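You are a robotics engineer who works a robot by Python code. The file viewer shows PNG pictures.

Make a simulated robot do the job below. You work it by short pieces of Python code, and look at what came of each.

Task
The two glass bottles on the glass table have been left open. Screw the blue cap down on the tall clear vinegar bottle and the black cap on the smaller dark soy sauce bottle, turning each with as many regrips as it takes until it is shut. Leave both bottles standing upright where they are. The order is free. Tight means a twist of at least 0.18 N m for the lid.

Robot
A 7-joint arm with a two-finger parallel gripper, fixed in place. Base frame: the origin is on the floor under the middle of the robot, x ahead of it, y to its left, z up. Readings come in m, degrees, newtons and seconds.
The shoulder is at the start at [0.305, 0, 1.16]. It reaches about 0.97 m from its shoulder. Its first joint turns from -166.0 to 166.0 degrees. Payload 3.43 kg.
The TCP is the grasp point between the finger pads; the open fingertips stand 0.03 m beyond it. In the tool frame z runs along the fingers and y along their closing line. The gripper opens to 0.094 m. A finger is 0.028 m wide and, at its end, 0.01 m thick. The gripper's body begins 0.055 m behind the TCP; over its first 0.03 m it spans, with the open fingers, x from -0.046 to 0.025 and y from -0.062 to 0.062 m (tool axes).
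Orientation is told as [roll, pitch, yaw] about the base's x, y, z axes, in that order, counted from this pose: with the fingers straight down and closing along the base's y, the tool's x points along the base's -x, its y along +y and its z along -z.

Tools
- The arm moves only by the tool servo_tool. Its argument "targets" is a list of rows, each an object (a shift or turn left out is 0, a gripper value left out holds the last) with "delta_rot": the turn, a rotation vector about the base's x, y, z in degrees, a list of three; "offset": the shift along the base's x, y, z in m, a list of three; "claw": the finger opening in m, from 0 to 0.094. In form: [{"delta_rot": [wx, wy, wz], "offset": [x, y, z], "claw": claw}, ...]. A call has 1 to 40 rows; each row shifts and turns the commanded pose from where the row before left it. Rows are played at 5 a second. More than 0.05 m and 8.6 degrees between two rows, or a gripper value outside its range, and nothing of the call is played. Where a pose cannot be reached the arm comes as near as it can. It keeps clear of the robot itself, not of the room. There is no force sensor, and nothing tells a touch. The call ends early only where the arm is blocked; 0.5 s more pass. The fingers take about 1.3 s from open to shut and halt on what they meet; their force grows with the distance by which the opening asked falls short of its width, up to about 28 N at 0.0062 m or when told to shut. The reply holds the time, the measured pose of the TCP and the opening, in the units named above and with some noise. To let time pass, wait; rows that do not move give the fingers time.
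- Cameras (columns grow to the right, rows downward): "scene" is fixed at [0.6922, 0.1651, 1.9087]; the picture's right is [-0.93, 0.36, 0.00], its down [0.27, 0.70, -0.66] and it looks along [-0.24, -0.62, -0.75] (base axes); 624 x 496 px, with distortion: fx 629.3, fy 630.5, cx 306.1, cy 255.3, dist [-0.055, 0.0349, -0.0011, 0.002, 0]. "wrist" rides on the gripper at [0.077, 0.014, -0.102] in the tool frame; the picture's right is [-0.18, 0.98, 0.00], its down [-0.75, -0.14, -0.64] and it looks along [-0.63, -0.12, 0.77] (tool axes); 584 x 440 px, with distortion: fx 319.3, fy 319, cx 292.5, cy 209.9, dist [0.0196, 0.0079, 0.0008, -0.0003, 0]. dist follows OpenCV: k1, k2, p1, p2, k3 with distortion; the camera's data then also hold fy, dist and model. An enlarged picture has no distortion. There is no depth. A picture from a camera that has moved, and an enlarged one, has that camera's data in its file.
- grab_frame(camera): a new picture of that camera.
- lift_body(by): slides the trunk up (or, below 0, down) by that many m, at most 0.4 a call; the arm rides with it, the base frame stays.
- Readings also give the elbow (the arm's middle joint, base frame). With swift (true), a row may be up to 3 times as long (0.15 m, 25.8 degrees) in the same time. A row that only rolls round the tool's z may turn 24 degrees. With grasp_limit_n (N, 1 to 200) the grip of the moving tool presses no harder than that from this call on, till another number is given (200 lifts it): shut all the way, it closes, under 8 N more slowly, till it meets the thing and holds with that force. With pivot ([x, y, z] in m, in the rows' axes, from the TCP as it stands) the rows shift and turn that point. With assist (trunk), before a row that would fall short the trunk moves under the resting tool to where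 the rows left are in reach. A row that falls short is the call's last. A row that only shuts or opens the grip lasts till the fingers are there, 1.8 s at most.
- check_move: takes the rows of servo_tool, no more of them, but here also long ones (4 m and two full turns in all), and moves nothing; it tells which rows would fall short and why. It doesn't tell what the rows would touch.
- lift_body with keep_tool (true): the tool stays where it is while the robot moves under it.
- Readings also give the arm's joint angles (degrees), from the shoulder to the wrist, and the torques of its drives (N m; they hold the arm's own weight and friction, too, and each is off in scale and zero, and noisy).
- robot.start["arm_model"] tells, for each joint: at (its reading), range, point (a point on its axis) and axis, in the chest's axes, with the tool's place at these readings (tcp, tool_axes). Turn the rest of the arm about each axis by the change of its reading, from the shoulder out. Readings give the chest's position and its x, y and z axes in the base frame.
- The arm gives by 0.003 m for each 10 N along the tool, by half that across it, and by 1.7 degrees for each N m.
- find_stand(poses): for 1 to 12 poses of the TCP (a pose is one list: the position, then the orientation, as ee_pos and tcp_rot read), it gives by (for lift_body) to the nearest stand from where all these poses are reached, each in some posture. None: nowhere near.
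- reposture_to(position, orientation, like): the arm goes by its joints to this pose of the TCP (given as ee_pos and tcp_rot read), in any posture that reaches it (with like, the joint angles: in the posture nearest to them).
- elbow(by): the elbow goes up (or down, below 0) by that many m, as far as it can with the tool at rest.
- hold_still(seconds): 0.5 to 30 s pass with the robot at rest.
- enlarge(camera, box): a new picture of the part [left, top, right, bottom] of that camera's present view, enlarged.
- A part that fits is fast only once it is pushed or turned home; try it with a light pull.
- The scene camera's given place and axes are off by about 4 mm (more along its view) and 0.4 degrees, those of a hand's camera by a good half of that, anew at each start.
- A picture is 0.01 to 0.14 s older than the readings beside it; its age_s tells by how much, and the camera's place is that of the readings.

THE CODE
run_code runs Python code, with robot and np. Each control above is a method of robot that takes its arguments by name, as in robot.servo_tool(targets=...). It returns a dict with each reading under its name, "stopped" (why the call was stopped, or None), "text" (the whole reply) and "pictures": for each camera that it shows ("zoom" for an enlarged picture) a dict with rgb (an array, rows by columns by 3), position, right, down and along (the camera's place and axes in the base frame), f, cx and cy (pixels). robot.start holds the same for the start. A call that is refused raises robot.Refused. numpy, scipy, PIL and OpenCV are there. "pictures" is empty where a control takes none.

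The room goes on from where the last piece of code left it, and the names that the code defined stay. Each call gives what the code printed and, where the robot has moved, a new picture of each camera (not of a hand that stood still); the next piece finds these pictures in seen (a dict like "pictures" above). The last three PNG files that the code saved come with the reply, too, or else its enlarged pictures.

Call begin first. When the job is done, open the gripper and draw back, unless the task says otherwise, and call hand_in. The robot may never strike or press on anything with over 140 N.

Request:
begin()

```text
The code runs in /workdir/runs/start0.
t: 0.0
ee_pos: [0.1547, -0.4787, 1.2217]
tcp_rot: [0.0, 0.1, 0.0]
opening: 0.0941
joint angles: [57.5, 114.9, 74.3, 95.9, 63.0, 101.5, 20.4]
joint torques: [0.12, 15.22, -11.06, -3.0, -0.23, 0.02, 0.01]
elbow: [0.4684, -0.3243, 1.3379]
trunk travel left (down, up): [-0.275, 0.215]
chest position: [0.3052, -0.0007, 1.1596]
chest axes: [[1.0, 0.0, -0.0011], [0.0, 1.0, 0.0008], [0.0011, -0.0008, 1.0]]
at 0 s; pictures: scene, wrist
```

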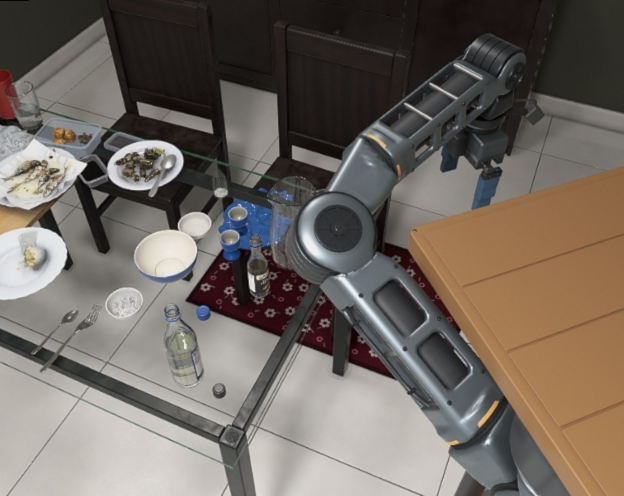

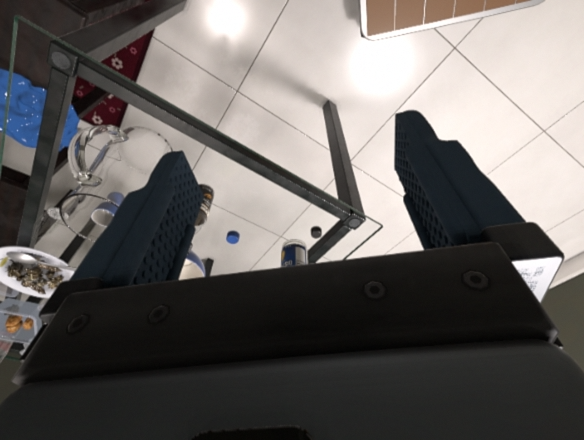

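```python
print({k:v for k,v in robot.start.items() if k not in ('pictures',)})
for k,p in robot.start['pictures'].items():
    print(k,{a:b for a,b in p.items() if a!='rgb'})
r=robot.enlarge(camera='scene',box=[130,200,330,420])
print({a:b for a,b in r['pictures']['zoom'].items() if a!='rgb'}, r['pictures']['zoom']['rgb'].shape)
r=robot.enlarge(camera='scene',box=[150,290,250,410])
r=robot.enlarge(camera='scene',box=[210,215,310,315])
```

```text
{'stopped': None, 'text': 't: 0.0\nee_pos: [0.1547, -0.4787, 1.2217]\ntcp_rot: [0.0, 0.1, 0.0]\nopening: 0.0941\njoint angles: [57.5, 114.9, 74.3, 95.9, 63.0, 101.5, 20.4]\njoint torques: [0.12, 15.22, -11.06, -3.0, -0.23, 0.02, 0.01]\nelbow: [0.4684, -0.3243, 1.3379]\ntrunk travel left (down, up): [-0.275, 0.215]\nchest position: [0.3052, -0.0007, 1.1596]\nchest axes: [[1.0, 0.0, -0.0011], [0.0, 1.0, 0.0008], [0.0011, -0.0008, 1.0]]', 't': 0.0, 'ee_pos': [0.1547, -0.4787, 1.2217], 'tcp_rot': [0.0, 0.1, 0.0], 'opening': 0.0941, 'joint angles': [57.5, 114.9, 74.3, 95.9, 63.0, 101.5, 20.4], 'joint torques': [0.12, 15.22, -11.06, -3.0, -0.23, 0.02, 0.01], 'elbow': [0.4684, -0.3243, 1.3379], 'trunk travel left (down, up)': [-0.275, 0.215], 'chest position': [0.3052, -0.0007, 1.1596], 'chest axes': [[1.0, 0.0, -0.0011], [0.0, 1.0, 0.0008], [0.0011, -0.0008, 1.0]], 'arm_model': {'at': [57.47, 114.93, 74.31, 95.9, 63.02, 101.54, 20.38], 'range': [[-164.0, 164.0], [-84.0, 124.0], [-147.0, 147.0], [2.0, 147.0], [-164.0, 164.0], [-115.0, 115.0], [-172.0, 172.0]], 'point': [[-0.0014, 0.0011, 0.1012], [-0.0013, 0.001, 0.0012], [0.0576, -0.0914, 0.0523], [0.1609, -0.3233, 0.181], [0.0713, -0.3936, 0.2212], [-0.1519, -0.4763, 0.2698], [-0.1518, -0.4764, 0.1998]], 'axis': [[0.0011, -0.0008, -1.0], [-0.8431, -0.5377, -0.0005], [0.4872, -0.7642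, 0.4226], [-0.0089, -0.4882, -0.8727], [-0.9187, -0.3406, 0.1999], [0.3478, -0.9376, 0.0011], [0.0005, -0.0009, -1.0]], 'slides': [False, False, False, False, False, False, False], 'tcp': [-0.1518, -0.4765, 0.0648], 'tool_axes': [[-1.0, 0.0004, -0.0005], [0.0004, 1.0, -0.0009], [0.0005, -0.0009, -1.0]]}}
scene {'position': array([0.6922, 0.1651, 1.9087]), 'right': array([-0.9322,  0.362 ,  0.    ]), 'down': array([ 0.2711,  0.6981, -0.6627]), 'along': array([-0.2399, -0.6177, -0.7489]), 'f': 629.3, 'cx': 306.1, 'cy': 255.3, 'fy': 630.5, 'dist': array([-0.055 ,  0.0349, -0.0011,  0.002 ,  0.    ]), 'model': 'radial', 'age_s': 0.111}
wrist {'position': array([ 0.0798, -0.4639,  1.323 ]), 'right': array([ 0.1845,  0.9828, -0.    ]), 'down': array([ 0.7552, -0.1419,  0.6401]), 'along': array([ 0.629 , -0.1181, -0.7683]), 'f': 319.3, 'cx': 292.5, 'cy': 209.9, 'fy': 319.0, 'dist': array([ 0.0196,  0.0079,  0.0008, -0.0003,  0.    ]), 'model': 'radial', 'age_s': 0.028}
{'position': array([0.6922, 0.1651, 1.9087]), 'right': array([-0.9322,  0.362 ,  0.    ]), 'down': array([ 0.2711,  0.6981, -0.6627]), 'along': array([-0.2399, -0.6177, -0.7489]), 'f': 1411.6, 'cx': 484.7, 'cy': 124.2, 'age_s': 0.111} (497, 624, 3)
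at 0 s; pictures: 002_zoom.png, 003_zoom.png, 004_zoom.png
```

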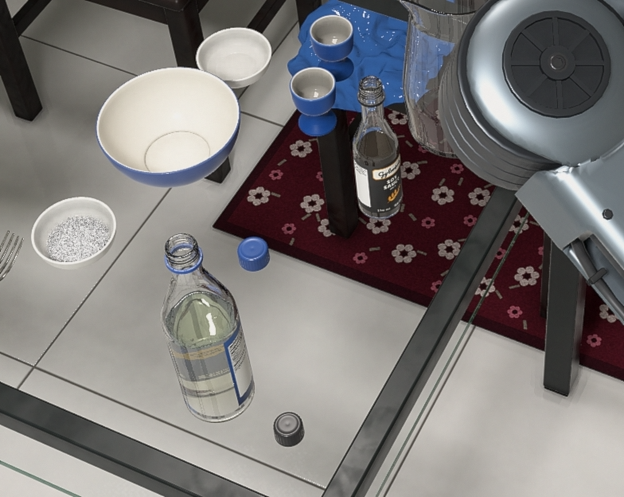

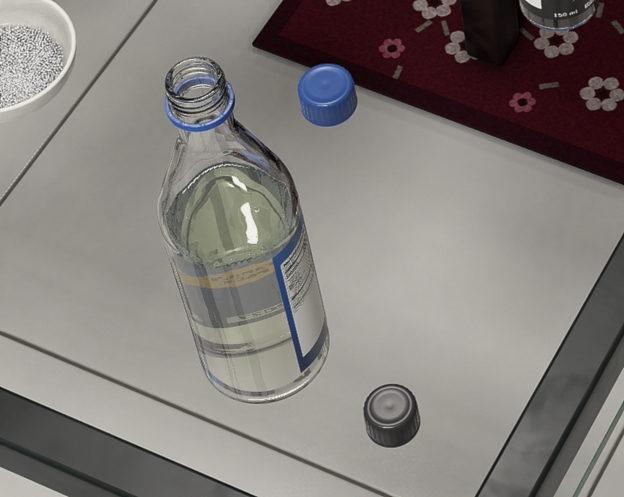

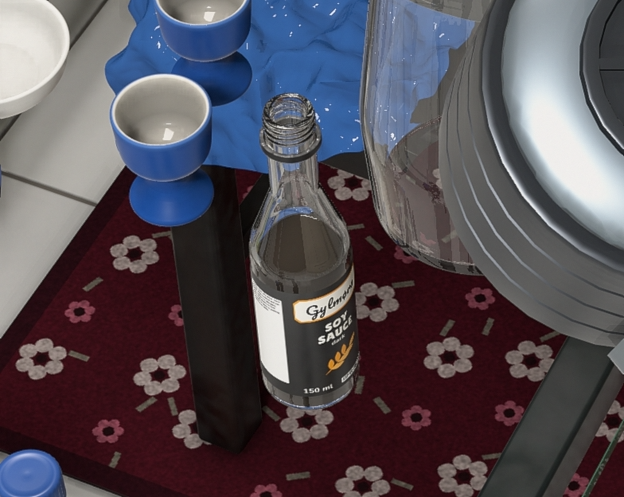

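```python
import cv2
from PIL import Image
from scipy.spatial.transform import Rotation as Rot
np.set_printoptions(precision=4,suppress=True,linewidth=160)
def ray(p,u,v):
    K=np.array([[p['f'],0,p['cx']],[0,p.get('fy',p['f']),p['cy']],[0,0,1.]])
    d=p.get('dist',None)
    if d is None: d=np.zeros(5)
    x,y=cv2.undistortPoints(np.array([[[u,v]]],float),K,np.array(d,float))[0,0]
    r=x*np.array(p['right'])+y*np.array(p['down'])+np.array(p['along'])
    return np.array(p['position'],float),r/np.linalg.norm(r)
def proj(p,X):
    X=np.atleast_2d(np.array(X,float))-p['position']
    C=np.stack([X@p['right'],X@p['down'],X@p['along']],1)
    K=np.array([[p['f'],0,p['cx']],[0,p.get('fy',p['f']),p['cy']],[0,0,1.]])
    d=p.get('dist',None)
    if d is None: d=np.zeros(5)
    return cv2.projectPoints(C,np.zeros(3),np.zeros(3),K,np.array(d,float))[0][:,0]
def tri(rs):
    A=np.zeros((3,3));b=np.zeros(3)
    for o,d in rs:
        M=np.eye(3)-np.outer(d,d);A+=M;b+=M@o
    X=np.linalg.solve(A,b)
    return X,[round(float(np.linalg.norm(np.cross(X-o,d))),4) for o,d in rs]
def onz(p,u,v,z):
    o,d=ray(p,u,v);return o+d*(z-o[2])/d[2]
S0=robot.start['pictures']['scene'];W0=robot.start['pictures']['wrist']
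print('blue',tri([ray(S0,203.5,312),ray(W0,233,237)]))
print('black',tri([ray(S0,219,390),ray(W0,316,232)]))
print('corner',tri([ray(S0,232,436),ray(W0,355,221)]))
for n,(u,v) in dict(vinbase=(188,375),soybase=(260,290),egg1=(232,254),egg2=(238,231),jug=(290,255),bowl=(168,268)).items():
    print(n,onz(S0,u,v,0.75))
r=robot.enlarge(camera='wrist',box=[160,160,400,300])
r=robot.enlarge(camera='wrist',box=[0,60,240,300])
```

```text
blue (array([ 0.6026, -0.7117,  0.7554]), [0.001, 0.001])
black (array([ 0.6251, -0.507 ,  0.7542]), [0.0007, 0.0007])
corner (array([ 0.628 , -0.4094,  0.7318]), [0.0005, 0.0005])
vinbase [ 0.676  -0.5666  0.75  ]
soybase [ 0.4612 -0.7286  0.75  ]
egg1 [ 0.4899 -0.8607  0.75  ]
egg2 [ 0.453  -0.9303  0.75  ]
jug [ 0.3576 -0.8059  0.75  ]
bowl [ 0.6481 -0.8735  0.75  ]
at 0 s; pictures: 005_zoom.png, 006_zoom.png
```

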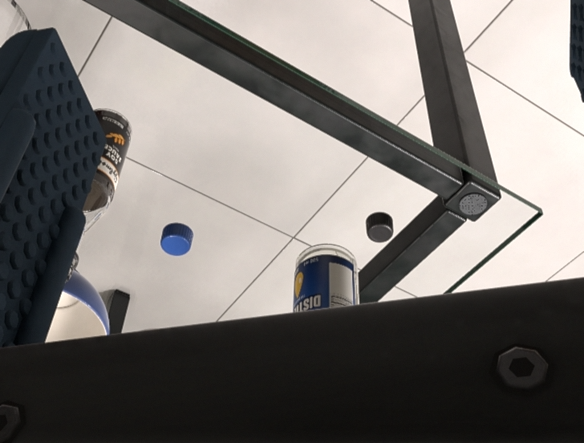

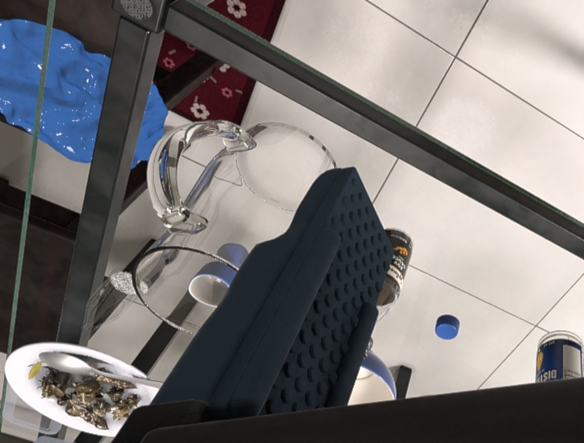

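```python
am=robot.start['arm_model']
def fk(q,allpts=False):
    R=np.eye(3);t=np.zeros(3);pts=[];axs=[]
    for i in range(7):
        a=np.array(am['axis'][i]);a=a/np.linalg.norm(a);p=np.array(am['point'][i])
        pts.append(R@p+t);axs.append(R@a)
        Ri=Rot.from_rotvec(a*np.radians(q[i]-am['at'][i])).as_matrix()
        t=t+R@(p-Ri@p);R=R@Ri
    T=R@np.array(am['tcp'])+t;M=R@np.array(am['tool_axes']).T
    return (T,M,np.array(pts),np.array(axs)) if allpts else (T,M)
T,M,pts,axs=fk([0,0,0,0,0,0,0],True);print(T,M,pts,axs,sep='\n')
def vert(p,u,v,xy):
    o,d=ray(p,u,v);s=((np.array(xy)-o[:2])@d[:2])/(d[:2]@d[:2]);return o+s*d
print('vin top',vert(S0,171.5,309.5,onz(S0,188,375,0.745)[:2]))
print('soy top',vert(S0,255.5,238,onz(S0,260,290,0.745)[:2]))
print('jug top',vert(S0,293,192,onz(S0,293,255,0.745)[:2]))
for n,p in dict(blue=[0.603,-0.712,0.775],black=[0.625,-0.507,0.775],vin=[0.676,-0.567,0.99],soy=[0.461,-0.729,0.93]).items():
    print(n,robot.find_stand(poses=[p+[0,0,0]])['text'])
```

```text
[-0.0003  0.0003 -0.9639]
[[-1.     -0.0001  0.0011]
 [-0.0001  1.     -0.0007]
 [-0.0011 -0.0007 -1.    ]]
[[-0.0014  0.0011  0.1012]
 [-0.0013  0.001   0.0012]
 [-0.0011  0.0009 -0.1197]
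 [ 0.0382  0.0007 -0.4016]
 [-0.0007  0.0006 -0.5159]
 [-0.0005  0.0004 -0.7589]
 [-0.0004  0.0003 -0.8289]]
[[ 0.0011 -0.0008 -1.    ]
 [-0.     -1.      0.0008]
 [ 0.001  -0.0007 -1.    ]
 [-0.     -1.      0.0008]
 [ 0.0011 -0.0008 -1.    ]
 [-0.     -1.      0.0008]
 [ 0.0011 -0.0007 -1.    ]]
vin top [ 0.6734 -0.5697  0.9762]
soy top [ 0.46   -0.7324  0.924 ]
jug top [ 0.3462 -0.8063  0.9555]
blue by: None
black by: -0.1
vin by: 0.0
soy by: None
at 0 s; pictures: scene, wrist
```

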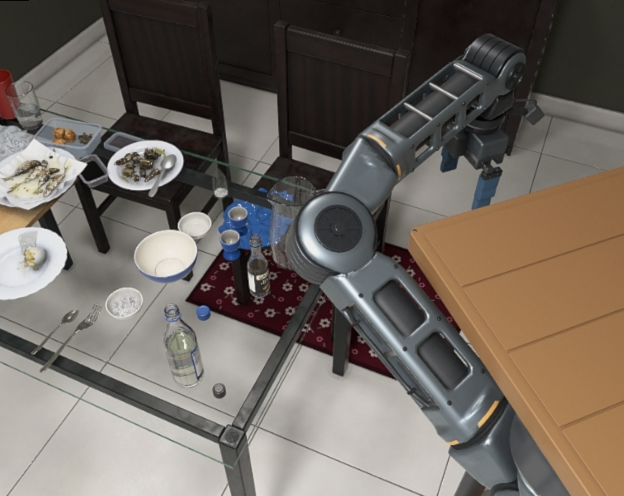

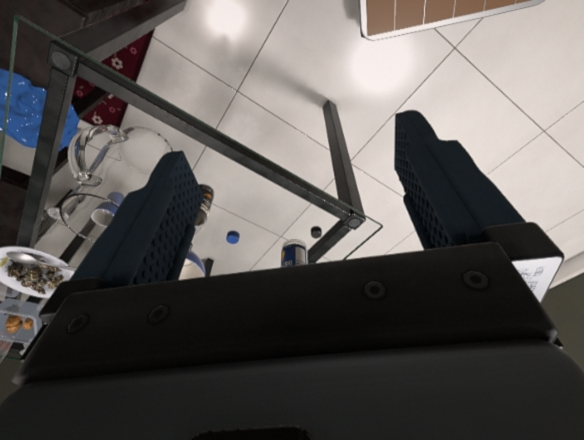

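```python
R0=np.diag([-1.,1,-1])
def RPY(r,p,y): return Rot.from_euler('xyz',[r,p,y],degrees=True).as_matrix()@R0
def toRPY(R): return Rot.from_matrix(R@R0).as_euler('xyz',degrees=True)
cmd={'p':np.array(robot.start['ee_pos']),'R':RPY(0,0,0)}
last=robot.start
def rows_to(p,R,p0=None,Ra=None,ds=0.03,da=6,claw=None,n=None):
    p0=cmd['p'] if p0 is None else p0; Ra=cmd['R'] if Ra is None else Ra
    d=np.array(p,float)-p0; w=np.degrees(Rot.from_matrix(R@Ra.T).as_rotvec())
    if n is None: n=max(1,int(np.ceil(max(np.linalg.norm(d)/ds,np.linalg.norm(w)/da))))
    rows=[{'offset':(d/n).tolist(),'delta_rot':(w/n).tolist()} for i in range(n)]
    if claw is not None:
        for r in rows: r['claw']=claw
    return rows
def chk(*poses):
    p0,Ra=cmd['p'],cmd['R'];rows=[]
    for p,R in poses:
        rows+=rows_to(p,R,p0,Ra,n=1);p0,Ra=np.array(p,float),R
    return robot.check_move(targets=rows)['text']
for yaw in (0,-75):
  print('soy',yaw,chk(([0.46,-0.6,1.1],RPY(0,0,yaw)),([0.46,-0.732,1.0],RPY(0,0,yaw)),([0.46,-0.732,0.94],RPY(0,0,yaw))))
print('vin',chk(([0.46,-0.6,1.1],RPY(0,0,-60)),([0.674,-0.57,1.05],RPY(0,0,-60)),([0.674,-0.57,0.99],RPY(0,0,-60))))
print('blue',chk(([0.46,-0.6,1.1],RPY(0,0,-60)),([0.603,-0.712,0.9],RPY(0,0,-60)),([0.603,-0.712,0.777],RPY(0,0,-60))))
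for d in (0.72,0.73,0.74,0.745,0.75,0.755):
    print(d,robot.find_stand(poses=[[0.305+d*0.207,-d*0.978,0.94,0,0,-75]])['text'])
```

```text
soy 0 every row is in reach
soy -75 every row is in reach
vin every row is in reach
blue would fall short: row 2, 3 (row 2: the arm is stretched; short by 0.01 m and 0.0 degrees; no clear posture reaches the last pose from here; it does with the tool turned by [-26.0, -15.0, 0.0] degrees about the base axes; with assist the robot looks for a place from which the rows are in reach)
0.72 by: 0.0
0.73 by: None
0.74 by: None
0.745 by: None
0.75 by: None
0.755 by: None
at 0 s; pictures: scene, wrist
```

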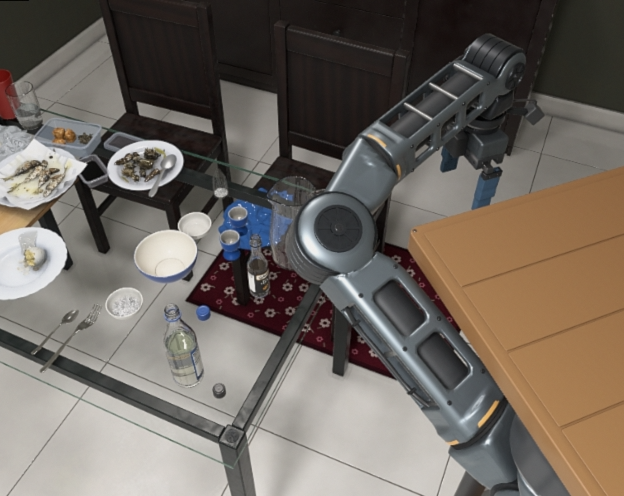

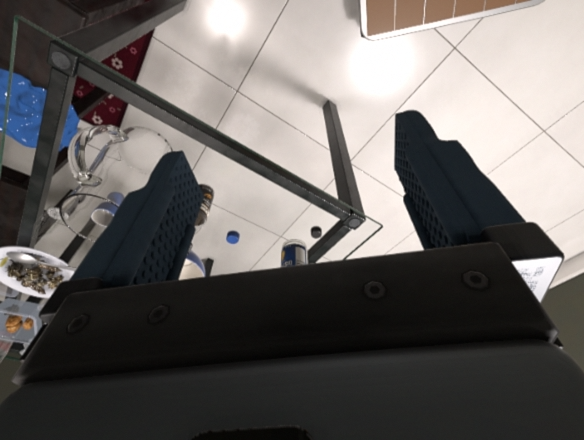

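```python
def show(r):
    print('t',r['t'],'pos',r['ee_pos'],'rot',r['tcp_rot'],'open',r['opening'],'stop',r['stopped'])
    print('  q',r['joint angles'],'tau',r['joint torques'],'elbow',r['elbow'],'chest',r['chest position'])
def play(rows,quiet=False,**kw):
    global last
    for i in range(0,len(rows),40):
        ch=rows[i:i+40]
        r=robot.servo_tool(targets=ch,**kw);last=r
        for w in ch:
            cmd['p']=cmd['p']+np.array(w.get('offset',[0,0,0]))
            cmd['R']=Rot.from_rotvec(np.radians(w.get('delta_rot',[0,0,0]))).as_matrix()@cmd['R']
        if r['stopped']:
            print('STOPPED',r['text']);sync(r);raise RuntimeError('stopped')
    if not quiet: show(r)
    return r
def sync(r):
    cmd['p']=np.array(r['ee_pos']);cmd['R']=RPY(*r['tcp_rot'])
def go(p,R=None,quiet=False,**kw):
    R=cmd['R'] if R is None else R
    return play(rows_to(p,R,**kw),quiet=quiet)
print(chk(([0.5,-0.55,1.12],RPY(0,0,-60))))
r=go([0.5,-0.55,1.12],RPY(0,0,-60))
print(r['text'])
```

```text
every row is in reach
t 3.7 pos [0.4999, -0.5518, 1.1233] rot [0.0, 0.3, -59.9] open 0.0941 stop None
  q [29.2, 103.3, 80.4, 86.1, 77.0, 100.4, 122.4] tau [0.19, 17.62, -12.32, -0.76, -0.18, 0.16, -0.04] elbow [0.6279, -0.2247, 1.2622] chest [0.3055, -0.0005, 1.1594]
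t: 3.7
ee_pos: [0.4999, -0.5518, 1.1233]
tcp_rot: [0.0, 0.3, -59.9]
opening: 0.0941
joint angles: [29.2, 103.3, 80.4, 86.1, 77.0, 100.4, 122.4]
joint torques: [0.19, 17.62, -12.32, -0.76, -0.18, 0.16, -0.04]
elbow: [0.6279, -0.2247, 1.2622]
joints allow a turn about the tool's z of: [50.0, -180.0]
trunk travel left (down, up): [-0.275, 0.215]
chest position: [0.3055, -0.0005, 1.1594]
chest axes: [[1.0, 0.0001, -0.0014], [-0.0001, 1.0, 0.0007], [0.0014, -0.0007, 1.0]]
at 4 s; pictures: scene, wrist
```

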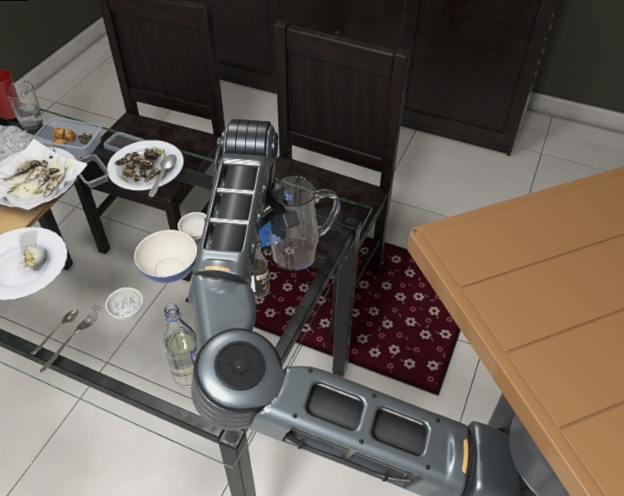

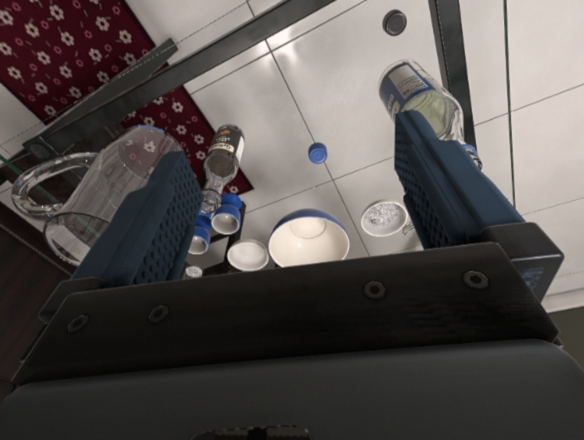

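```python
V={}
def snap(name,cam='wrist'):
    r=robot.grab_frame(camera=cam);p=r['pictures'][cam];p['read']={k:r.get(k) for k in ('ee_pos','tcp_rot','opening','joint angles')};V[name]=p;return p
r=robot.hold_still(seconds=1);show(r);print(cmd['p'])
r=robot.grab_frame(camera='wrist');print(r.keys(),r['text'])
snap('a');snap('sa','scene')
r=go([0.672,-0.568,1.08],RPY(0,0,0))
r=robot.hold_still(seconds=1);show(r)
snap('v0')
```

```text
t 4.7 pos [0.4999, -0.5518, 1.1231] rot [0.0, 0.4, -59.9] open 0.0941 stop None
  q [29.2, 103.3, 80.5, 86.1, 76.9, 100.4, 122.4] tau [-0.32, 17.34, -12.23, -1.35, -0.09, 0.16, 0.07] elbow [0.6279, -0.2247, 1.2622] chest [0.3056, -0.0006, 1.1594]
[ 0.5  -0.55  1.12]
dict_keys(['stopped', 'text', 'taken', 'pictures']) taken
t 7.1 pos [0.6729, -0.5673, 1.0815] rot [0.3, 0.3, 0.0] open 0.0941 stop None
  q [26.8, 101.3, 88.0, 63.7, 80.5, 96.9, 88.7] tau [-0.52, 20.42, -11.39, 0.24, -0.06, 0.0, 0.06] elbow [0.64, -0.2155, 1.2408] chest [0.3057, -0.0006, 1.1593]
t 8.1 pos [0.6726, -0.5671, 1.0817] rot [0.2, 0.2, -0.1] open 0.0941 stop None
  q [26.7, 101.3, 88.0, 63.9, 80.5, 96.8, 88.7] tau [-1.11, 19.95, -10.76, -0.03, -0.11, 0.05, 0.03] elbow [0.6397, -0.2106, 1.2422] chest [0.3057, -0.0006, 1.1593]
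at 8 s; pictures: scene, wrist
```

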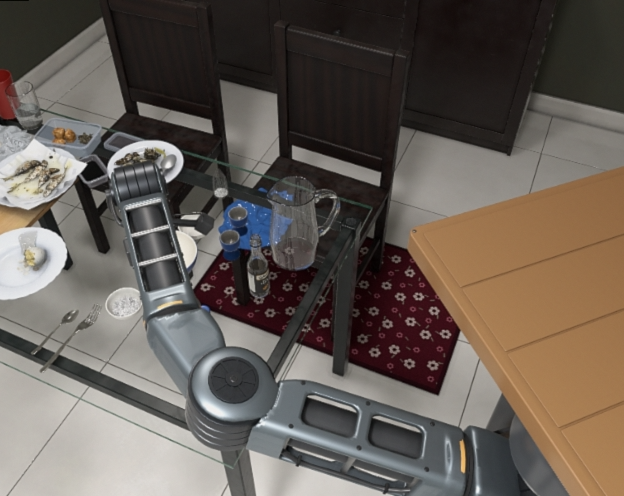

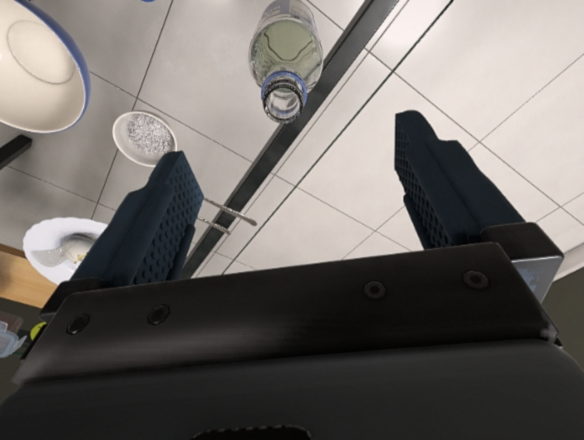

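```python
def zoom(name,X,half=30,cam='wrist'):
    p=snap(name+'_full',cam)
    u,v=proj(p,X)[0]
    H,W=p['rgb'].shape[:2]
    hw=half*W/H
    u=min(max(u,hw),W-hw);v=min(max(v,half),H-half)
    r=robot.enlarge(camera=cam,box=[int(u-hw),int(v-half),int(u+hw),int(v+half)])
    z=r['pictures']['zoom'];V[name]=z;z['ee']=np.array(last['ee_pos']);z['rot']=np.array(last['tcp_rot']);return z
def sheet(names,fn,cols=2,marks=None,scale=1):
    ims=[]
    for n in names:
        im=np.ascontiguousarray(V[n]['rgb']).copy()
        if scale!=1: im=cv2.resize(im,None,fx=scale,fy=scale,interpolation=cv2.INTER_CUBIC)
        if marks is not None:
            for X in marks:
                for u,v in proj(V[n],X):
                    if abs(u)<5000 and abs(v)<5000: cv2.circle(im,(int(round((u+.5)*scale-.5)),int(round((v+.5)*scale-.5))),1,(255,0,0),-1)
        cv2.putText(im,n,(5,20),0,0.6,(255,255,0),2);ims.append(im)
    h=max(i.shape[0] for i in ims);w=max(i.shape[1] for i in ims)
    rows=(len(ims)+cols-1)//cols
    S=np.zeros((rows*h,cols*w,3),np.uint8)
    for k,im in enumerate(ims): S[k//cols*h:k//cols*h+im.shape[0],k%cols*w:k%cols*w+im.shape[1]]=im
    Image.fromarray(S).save(fn)
vin=np.array([0.673,-0.569,0.976])
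names=[]
for yaw in (0,90,180,240):
    go([0.672,-0.568,1.06],RPY(0,0,yaw),da=8)
    last=robot.hold_still(seconds=0.5)
    z=zoom('vy%d'%yaw,vin,half=40);names.append('vy%d'%yaw)
    print(z['rgb'].shape,z['f'],z['cx'],z['cy'],z['position'])
sheet(names,'s.png')
sheet([n+'_full' for n in names],'s2.png')
```

```text
t 8.7 pos [0.6722, -0.5678, 1.0603] rot [0.2, 0.2, -0.1] open 0.0941 stop None
  q [26.3, 99.9, 88.8, 65.0, 81.4, 95.4, 88.2] tau [0.23, 20.81, -11.24, 0.36, -0.24, 0.1, 0.05] elbow [0.6402, -0.2133, 1.2306] chest [0.3057, -0.0006, 1.1593]
(443, 584, 3) 1760.9 316.8 760.5 [ 0.5959 -0.5525  1.1633]
t 12.0 pos [0.6724, -0.5674, 1.0614] rot [0.2, -0.2, 89.8] open 0.0941 stop None
  q [26.4, 102.5, 92.9, 64.9, 77.4, 92.8, -1.1] tau [-0.47, 21.02, -10.92, -0.42, -0.2, 0.06, 0.06] elbow [0.6439, -0.2123, 1.2441] chest [0.3057, -0.0005, 1.1593]
(443, 584, 3) 1744.5 302.6 799.0 [ 0.6584 -0.6431  1.1642]
t 15.3 pos [0.6701, -0.5671, 1.0624] rot [-0.1, -0.1, -179.8] open 0.0941 stop None
  q [26.7, 105.8, 98.8, 65.1, 72.0, 89.0, -90.6] tau [-0.91, 20.37, -10.7, -2.29, -0.11, 0.12, 0.1] elbow [0.6324, -0.2094, 1.266] chest [0.3057, -0.0006, 1.1593]
(443, 584, 3) 1744.5 280.8 782.7 [ 0.7479 -0.5815  1.1629]
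t 17.8 pos [0.6727, -0.5678, 1.063] rot [-0.1, 0.2, -119.8] open 0.0941 stop None
  q [27.3, 108.6, 104.0, 64.8, 67.3, 86.0, -149.3] tau [-0.55, 20.1, -10.14, -2.37, -0.1, 0.04, 0.16] elbow [0.6294, -0.211, 1.28] chest [0.3057, -0.0006, 1.1593]
(443, 584, 3) 1760.9 283.5 760.8 [ 0.7243 -0.5075  1.1653]
at 18 s; pictures: scene, wrist, s.png, s2.png
```

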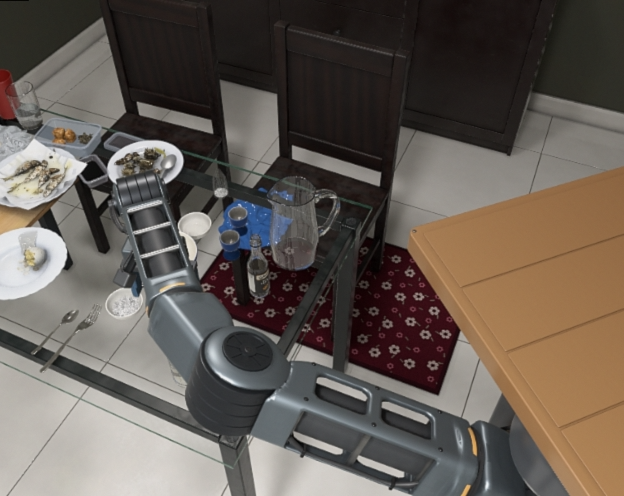

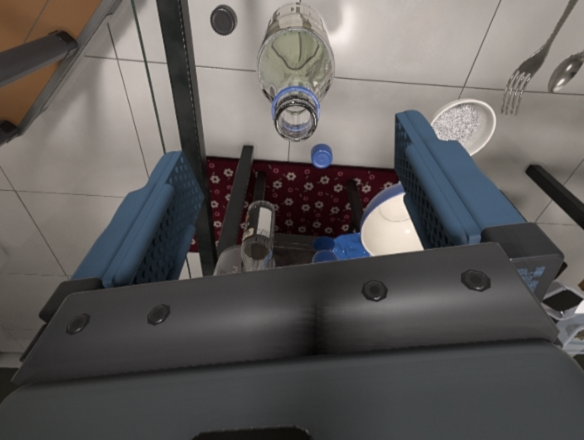

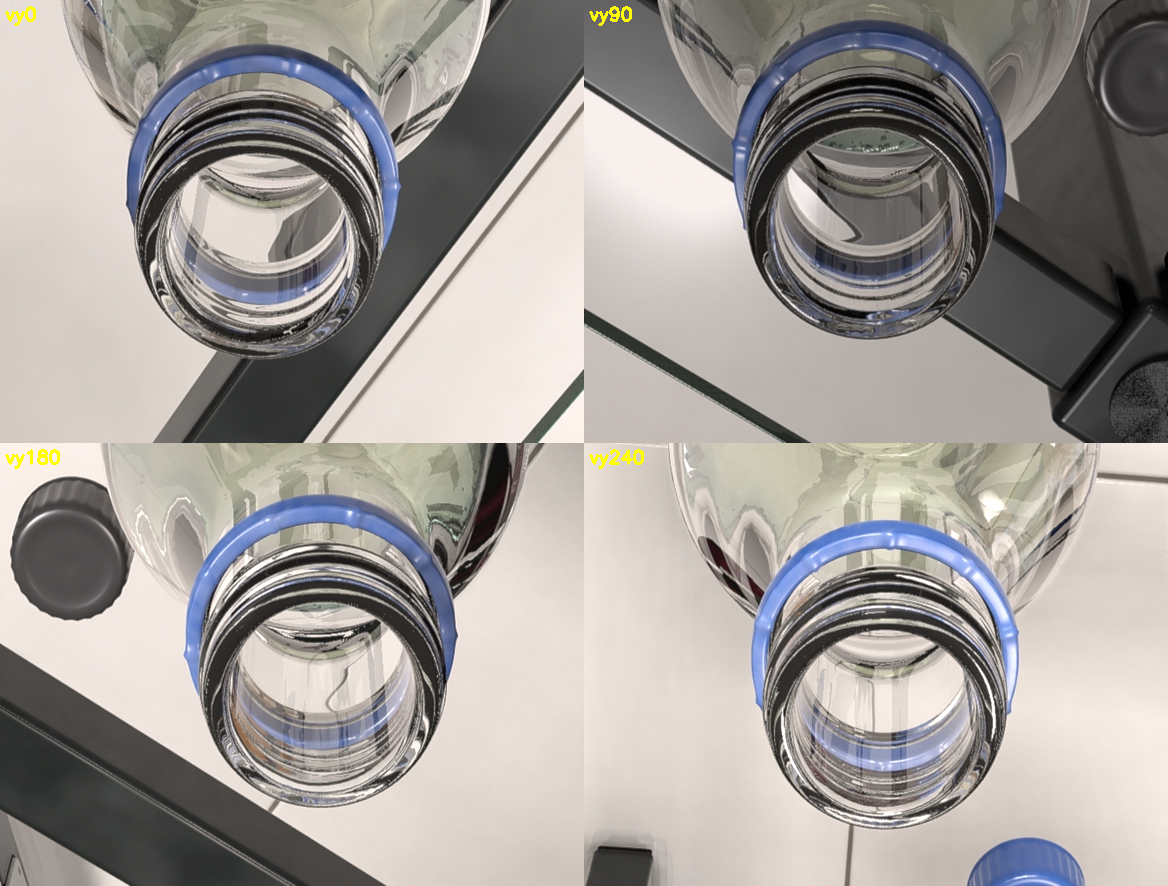

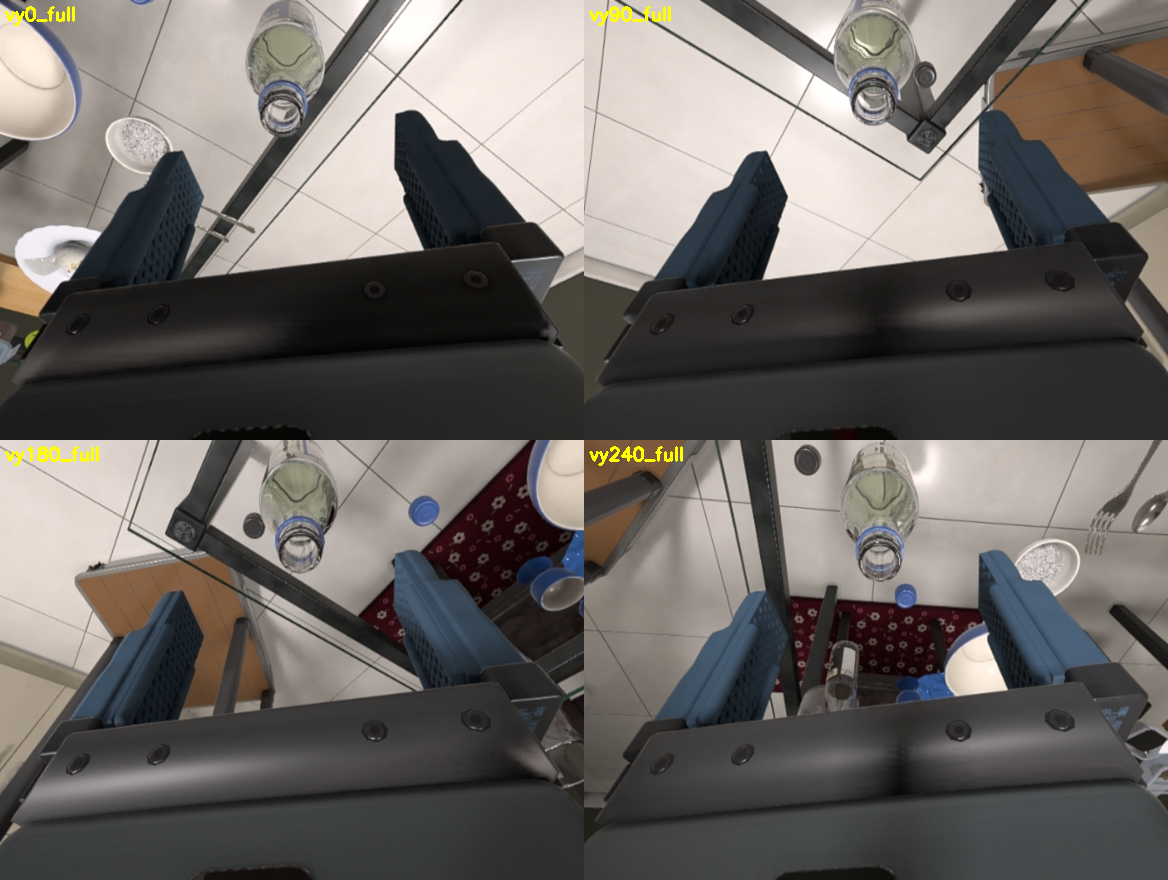

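```python
obs={'vin':[('vy0',260,249.5),('vy90',286.5,225.5),('vy180',322.5,255),('vy240',300,277.5)]}
X,e=tri([ray(V[n],u,v) for n,u,v in obs['vin']]);print(X,e)
for n,u,v in obs['vin']: print(n,proj(V[n],X)[0]-[u,v], 237/V[n]['f']*((X-V[n]['position'])@V[n]['along']))
vin=X
# jug height
Sa=V['sa'];
print(chk(([0.46,-0.732,1.06],RPY(0,0,240-360+0.01))))
go([0.56,-0.62,1.08],RPY(0,0,150))
go([0.46,-0.732,1.05],RPY(0,0,60))
last=robot.hold_still(seconds=0.5)
snap('s60a')
```

```text
[ 0.6721 -0.572   0.9839] [0.0007, 0.0011, 0.0001, 0.0009]
vy0 [6.7422 2.3467] 0.025321822398871877
vy90 [10.1164 -1.5541] 0.025068204659781084
vy180 [ 1.1591 -0.1507] 0.025298419017997113
vy240 [ 8.6606 -0.0856] 0.025886745546868033
every row is in reach
t 21.8 pos [0.5604, -0.6199, 1.0821] rot [-0.2, -0.2, 150.3] open 0.0941 stop None
  q [36.8, 106.2, 96.1, 65.3, 72.7, 91.7, -71.6] tau [-0.01, 20.43, -10.37, -2.08, -0.23, 0.1, -0.09] elbow [0.5935, -0.263, 1.2681] chest [0.3056, -0.0007, 1.1594]
t 25.4 pos [0.4615, -0.7316, 1.0512] rot [0.5, -0.2, 59.8] open 0.0941 stop None
  q [64.0, 99.1, 95.7, 29.8, 80.4, 95.3, 26.5] tau [-0.7, 22.63, -6.19, -0.32, -0.1, -0.01, -0.01] elbow [0.446, -0.377, 1.2194] chest [0.3053, -0.001, 1.1594]
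at 26 s; pictures: scene, wrist
```

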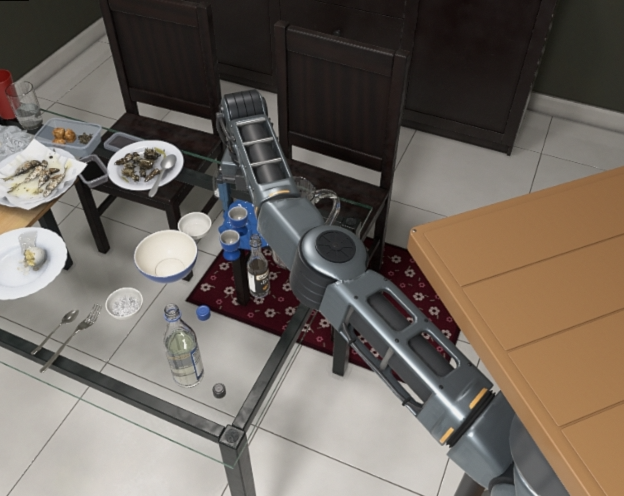

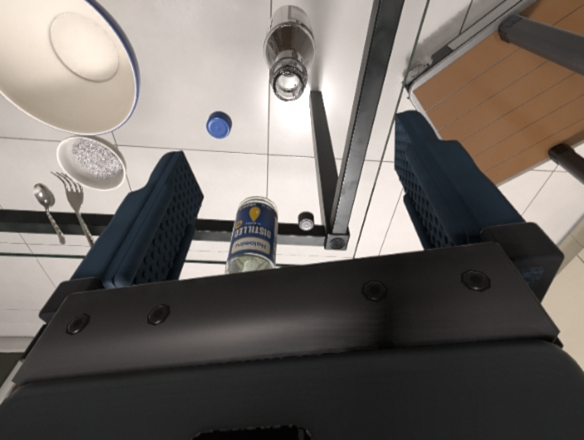

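```python
soy=np.array([0.46,-0.732,0.924])
names=[]
for yaw in (60,150,240,150,-30):
    go([0.46,-0.732,1.02],RPY(0,0,yaw),da=8) if yaw!=-30 else (go([0.46,-0.732,1.02],RPY(0,0,60),da=8),go([0.46,-0.732,1.02],RPY(0,0,yaw),da=8))
    if 'sy%d'%yaw in names: continue
    last=robot.hold_still(seconds=0.5)
    z=zoom('sy%d'%yaw,soy,half=40);names.append('sy%d'%yaw)
sheet(names,'s.png')
sheet([n+'_full' for n in names],'s2.png')
```

```text
t 27.4 pos [0.4605, -0.7313, 1.0227] rot [0.3, 0.0, 59.8] open 0.0941 stop None
  q [62.1, 97.2, 96.0, 33.9, 80.9, 92.8, 24.3] tau [-0.56, 23.38, -7.83, -0.21, -0.18, 0.06, 0.12] elbow [0.4606, -0.3732, 1.2082] chest [0.3054, -0.001, 1.1594]
t 30.7 pos [0.4597, -0.7321, 1.022] rot [-0.1, -0.1, 149.9] open 0.0941 stop None
  q [62.3, 97.9, 98.3, 34.2, 78.8, 92.0, -66.0] tau [-0.03, 22.56, -7.24, -0.08, -0.23, 0.13, -0.01] elbow [0.4597, -0.3722, 1.2112] chest [0.3054, -0.001, 1.1594]
t 34.2 pos [0.4598, -0.7324, 1.0219] rot [-0.4, 0.1, -120.3] open 0.0941 stop None
  q [62.7, 98.5, 100.9, 33.3, 76.1, 91.5, -155.1] tau [-0.78, 22.83, -6.38, -1.24, -0.04, 0.12, 0.02] elbow [0.4555, -0.372, 1.2121] chest [0.3054, -0.0011, 1.1594]
t 37.5 pos [0.4601, -0.7315, 1.021] rot [0.1, 0.2, 149.6] open 0.0941 stop None
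  q [61.9, 97.8, 97.9, 34.9, 79.2, 91.8, -66.1] tau [-0.11, 22.76, -6.99, -0.79, -0.06, 0.0, 0.02] elbow [0.4619, -0.3697, 1.2072] chest [0.3054, -0.001, 1.1594]
t 40.4 pos [0.4598, -0.7307, 1.0201] rot [0.1, 0.0, 59.4] open 0.0941 stop None
  q [61.7, 97.1, 95.5, 35.0, 81.5, 92.7, 23.9] tau [0.11, 23.6, -6.56, -0.34, -0.07, 0.02, -0.02] elbow [0.4595, -0.3721, 1.2056] chest [0.3054, -0.001, 1.1594]
t 43.2 pos [0.4594, -0.7309, 1.0228] rot [0.0, 0.2, -30.5] open 0.0941 stop None
  q [61.9, 96.6, 93.5, 34.6, 83.2, 93.5, 113.9] tau [-0.48, 22.61, -7.02, 0.84, -0.17, 0.2, 0.07] elbow [0.4602, -0.3683, 1.204] chest [0.3054, -0.0011, 1.1594]
at 44 s; pictures: scene, wrist, s.png, s2.png
```

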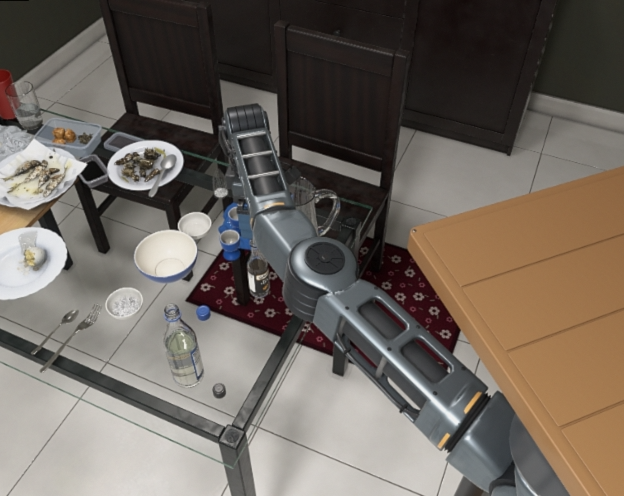

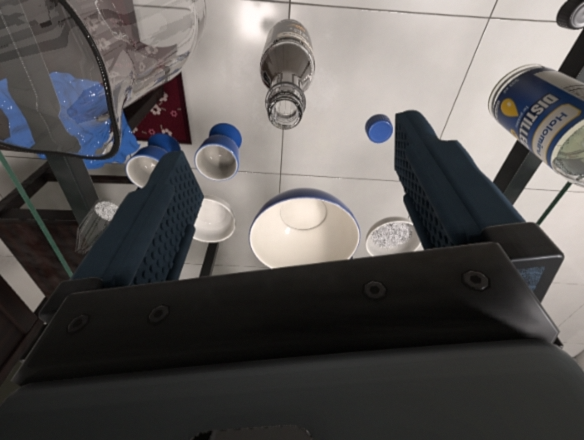

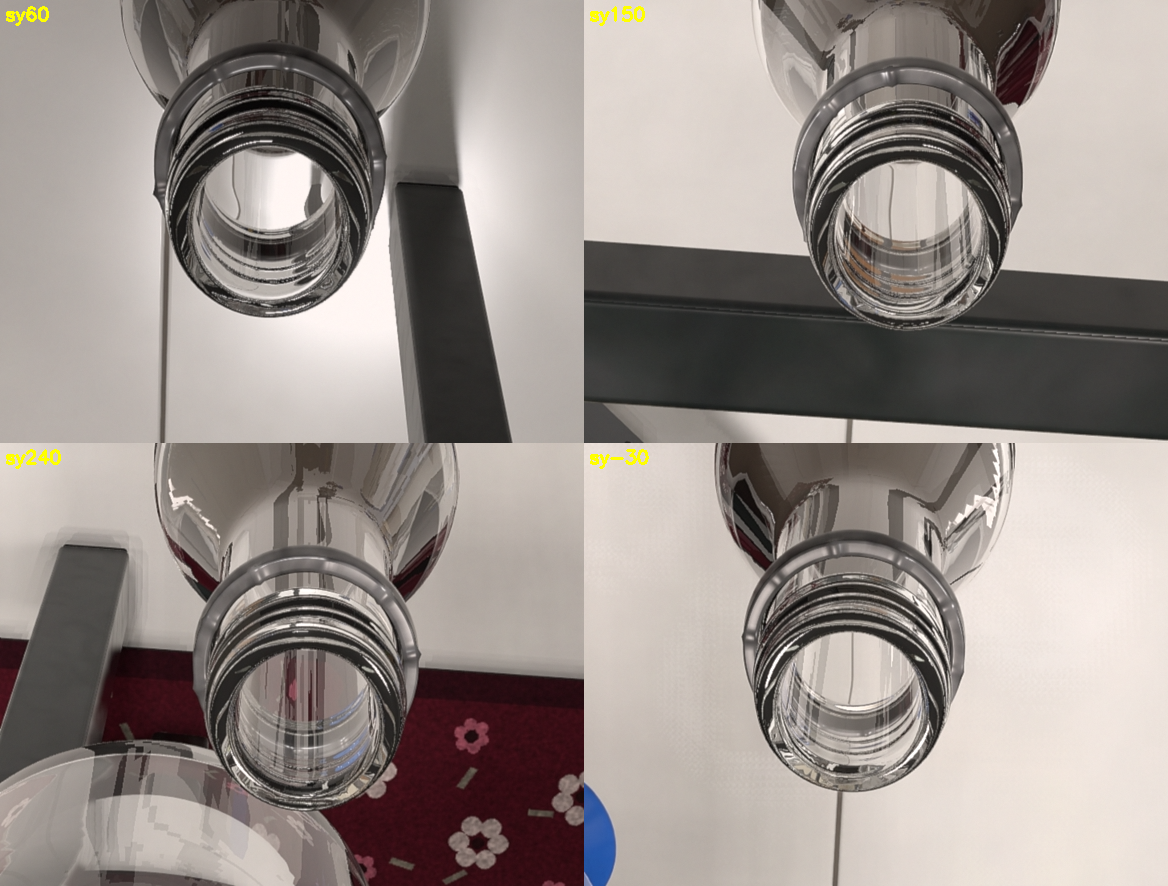

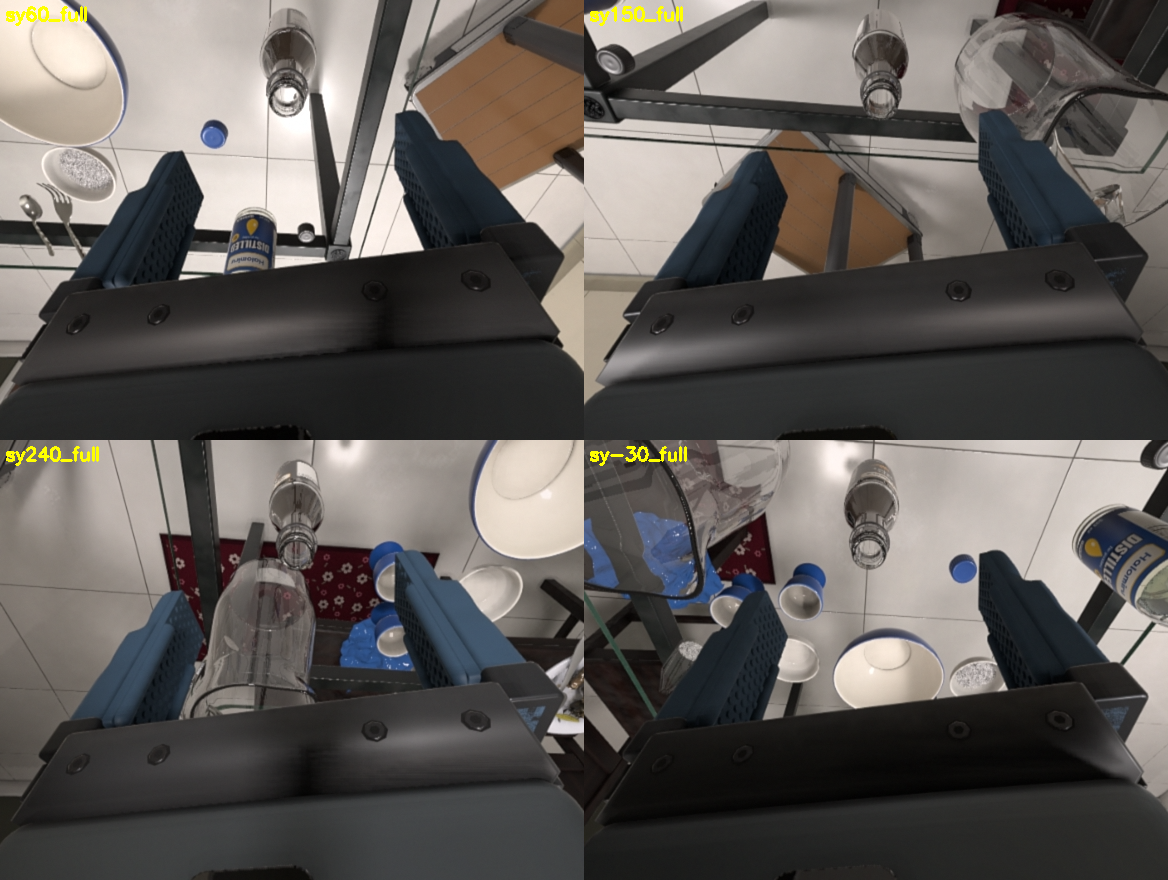

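```python
obs['soy']=[('sy60',268,227),('sy150',323.5,238.5),('sy240',305.5,279),('sy-30',269,261.5)]
X,e=tri([ray(V[n],u,v) for n,u,v in obs['soy']]);print(X,e);soy=X
for n,u,v in obs['soy']: print(n,proj(V[n],X)[0]-[u,v], 190/V[n]['f']*((X-V[n]['position'])@V[n]['along']))
def blob(p,u,v,kind,h=22):
    im=p['rgb'].astype(float);u0,v0=int(u)-h,int(v)-h
    s=im[max(v0,0):v0+2*h,max(u0,0):u0+2*h]
    if kind=='blue': m=(s[...,2]-s[...,0])>25
    n,l,st,c=cv2.connectedComponentsWithStats(m.astype(np.uint8))
    k=1+np.argmax(st[1:,4]);return c[k][0]+max(u0,0),c[k][1]+max(v0,0)
V['W0']=W0
obs['blue']=[]
for n,u,v in [('W0',233,237),('a',317,153),('vy180_full',424,70),('vy240_full',321,155),('s60a',218,124),('sy60_full',214,134),('sy-30_full',378,128)]:
    obs['blue'].append((n,)+blob(V[n],u,v,'blue',h=18 if n!='vy240_full' else 13))
print(obs['blue'])
obs['black']=[('W0',316,232.3),('a',394.5,22.5),('vy90_full',341,74.5),('vy180_full',254,85.5),('vy240_full',223.5,19.5),('s60a',306,220),('sy60_full',306,232.5)]
for k in ('blue','black'):
    X,e=tri([ray(V[n],u,v) for n,u,v in obs[k]]);print(k,X,e)
from scipy.optimize import least_squares
def corr(p,c):
    # c: camera-frame shift (3) and rotvec (3)
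    M=np.stack([p['right'],p['down'],p['along']],1)
    U,_,Vt=np.linalg.svd(M);M=U@Vt
    q=dict(p);q['position']=p['position']+M@c[:3];M2=M@Rot.from_rotvec(c[3:]).as_matrix()
    q['right'],q['down'],q['along']=M2.T;return q
def bundle(obs):
    keys=list(obs);x0=np.concatenate([np.zeros(6)]+[tri([ray(V[n],u,v) for n,u,v in obs[k]])[0] for k in keys])
    def res(x):
        r=[x[:3]/0.0025,x[3:6]/np.radians(0.25)]
        for i,k in enumerate(keys):
            X=x[6+3*i:9+3*i]
            for n,u,v in obs[k]:
                p=corr(V[n],x[:6]);D=np.linalg.norm(X-p['position'])
                sig=np.hypot(np.hypot(0.0003/D,0.001)*p['f'],0.6 if 'dist' in p else 2)
                r.append((proj(p,X)[0]-[u,v])/sig)
        return np.concatenate(r)
    s=least_squares(res,x0,x_scale=0.001);C=np.linalg.inv(s.jac.T@s.jac);sd=np.sqrt(np.diag(C))
    print('cam',s.x[:3],np.degrees(s.x[3:6]),'sd',sd[:3],np.degrees(sd[3:6]),'rms',np.sqrt(np.mean(s.fun**2)))
    P={k:s.x[6+3*i:9+3*i] for i,k in enumerate(keys)}
    for i,k in enumerate(keys): print(k,P[k],sd[6+3*i:9+3*i])
    return s.x[:6],P
CC,P=bundle(obs)
```

```text
[ 0.4594 -0.7354  0.9325] [0.0012, 0.0004, 0.0004, 0.0007]
sy60 [10.2021 -3.6485] 0.020780307040080936
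sy150 [-2.8026 -1.7177] 0.02094209676716869
sy240 [ 3.0772 -1.4619] 0.02144803561822354
sy-30 [-0.9203  6.1967] 0.021907040295467507
[('W0', np.float64(232.2982456140351), np.float64(238.0)), ('a', np.float64(317.6443661971831), np.float64(153.95774647887325)), ('vy180_full', np.float64(423.69883040935673), np.float64(70.78216374269006)), ('vy240_full', np.float64(321.3388625592417), np.float64(155.9952606635071)), ('s60a', np.float64(217.77528089887642), np.float64(126.09662921348314)), ('sy60_full', np.float64(212.85294117647058), np.float64(135.39411764705883)), ('sy-30_full', np.float64(379.626), np.float64(130.35399999999998))]
blue [ 0.6023 -0.7134  0.761 ] [0.0008, 0.0008, 0.0006, 0.0008, 0.0013, 0.0009, 0.0012]
black [ 0.6226 -0.5081  0.7584] [0.0007, 0.0008, 0.0002, 0.0014, 0.0001, 0.0004, 0.0003]
cam [ 0.0008 -0.0001  0.0002] [-0.1221 -0.0884 -0.0176] sd [0.0003 0.0018 0.002 ] [0.1448 0.0644 0.1349] rms 0.7102323243506665
vin [ 0.6721 -0.572   0.9849] [0.0002 0.0002 0.0029]
soy [ 0.4594 -0.7354  0.9337] [0.0002 0.0002 0.0029]
blue [ 0.6022 -0.7132  0.7632] [0.0005 0.0004 0.0029]
black [ 0.6225 -0.5086  0.7606] [0.0004 0.0005 0.0031]
at 44 s; pictures: none, as the robot has not moved
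```

```python
print('frame',onz(S0,232,436,0.74),onz(S0,349,224,0.74),'glass',onz(S0,232,467,0.75),onz(S0,373,207,0.75))
go([0.53,-0.60,1.05],RPY(0,0,-40))
r=robot.lift_body(by=-0.12,keep_tool=True);show(r);last=r
print(r['text'])
p=snap('fing')
Rm=RPY(*r['tcp_rot']);T=np.array(r['ee_pos'])
z=robot.enlarge(camera='wrist',box=[120,130,240,220])['pictures']['zoom'];V['fl']=z
z=robot.enlarge(camera='wrist',box=[360,95,480,185])['pictures']['zoom'];V['fr']=z
mk=[T+Rm@np.array([x,y,zz]) for x in (-0.014,-0.007,0,0.007,0.014) for y in (-0.047,0.047) for zz in (0.03,0.02,0.01,0)]
sheet(['fl','fr'],'s.png',marks=mk)
```

```text
frame [ 0.6287 -0.4059  0.74  ] [ 0.175  -0.8594  0.74  ] glass [ 0.6478 -0.3402  0.75  ] [ 0.0951 -0.885   0.75  ]
t 45.9 pos [0.529, -0.5995, 1.0519] rot [-0.1, 0.1, -40.1] open 0.0941 stop None
  q [33.6, 100.3, 89.2, 76.1, 80.2, 93.1, 110.1] tau [-0.17, 19.11, -11.9, -0.67, -0.04, 0.09, 0.17] elbow [0.6152, -0.2541, 1.2323] chest [0.3056, -0.0007, 1.1594]
t 48.4 pos [0.5298, -0.6002, 1.0523] rot [-0.1, 0.1, -40.1] open 0.0941 stop None
  q [36.1, 109.2, 84.8, 67.4, 73.9, 101.8, 114.0] tau [-0.67, 18.64, -10.66, -0.41, -0.07, -0.01, -0.02] elbow [0.5877, -0.2569, 1.1723] chest [0.3066, -0.0008, 1.0386]
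t: 48.4
ee_pos: [0.5298, -0.6002, 1.0523]
tcp_rot: [-0.1, 0.1, -40.1]
opening: 0.0941
joint angles: [36.1, 109.2, 84.8, 67.4, 73.9, 101.8, 114.0]
joint torques: [-0.67, 18.64, -10.66, -0.41, -0.07, -0.01, -0.02]
elbow: [0.5877, -0.2569, 1.1723]
trunk travel left (down, up): [-0.155, 0.335]
chest position: [0.3066, -0.0008, 1.0386]
chest axes: [[1.0, 0.0, -0.0014], [0.0, 1.0, 0.0008], [0.0014, -0.0008, 1.0]]
at 48 s; pictures: scene, wrist, s.png
```

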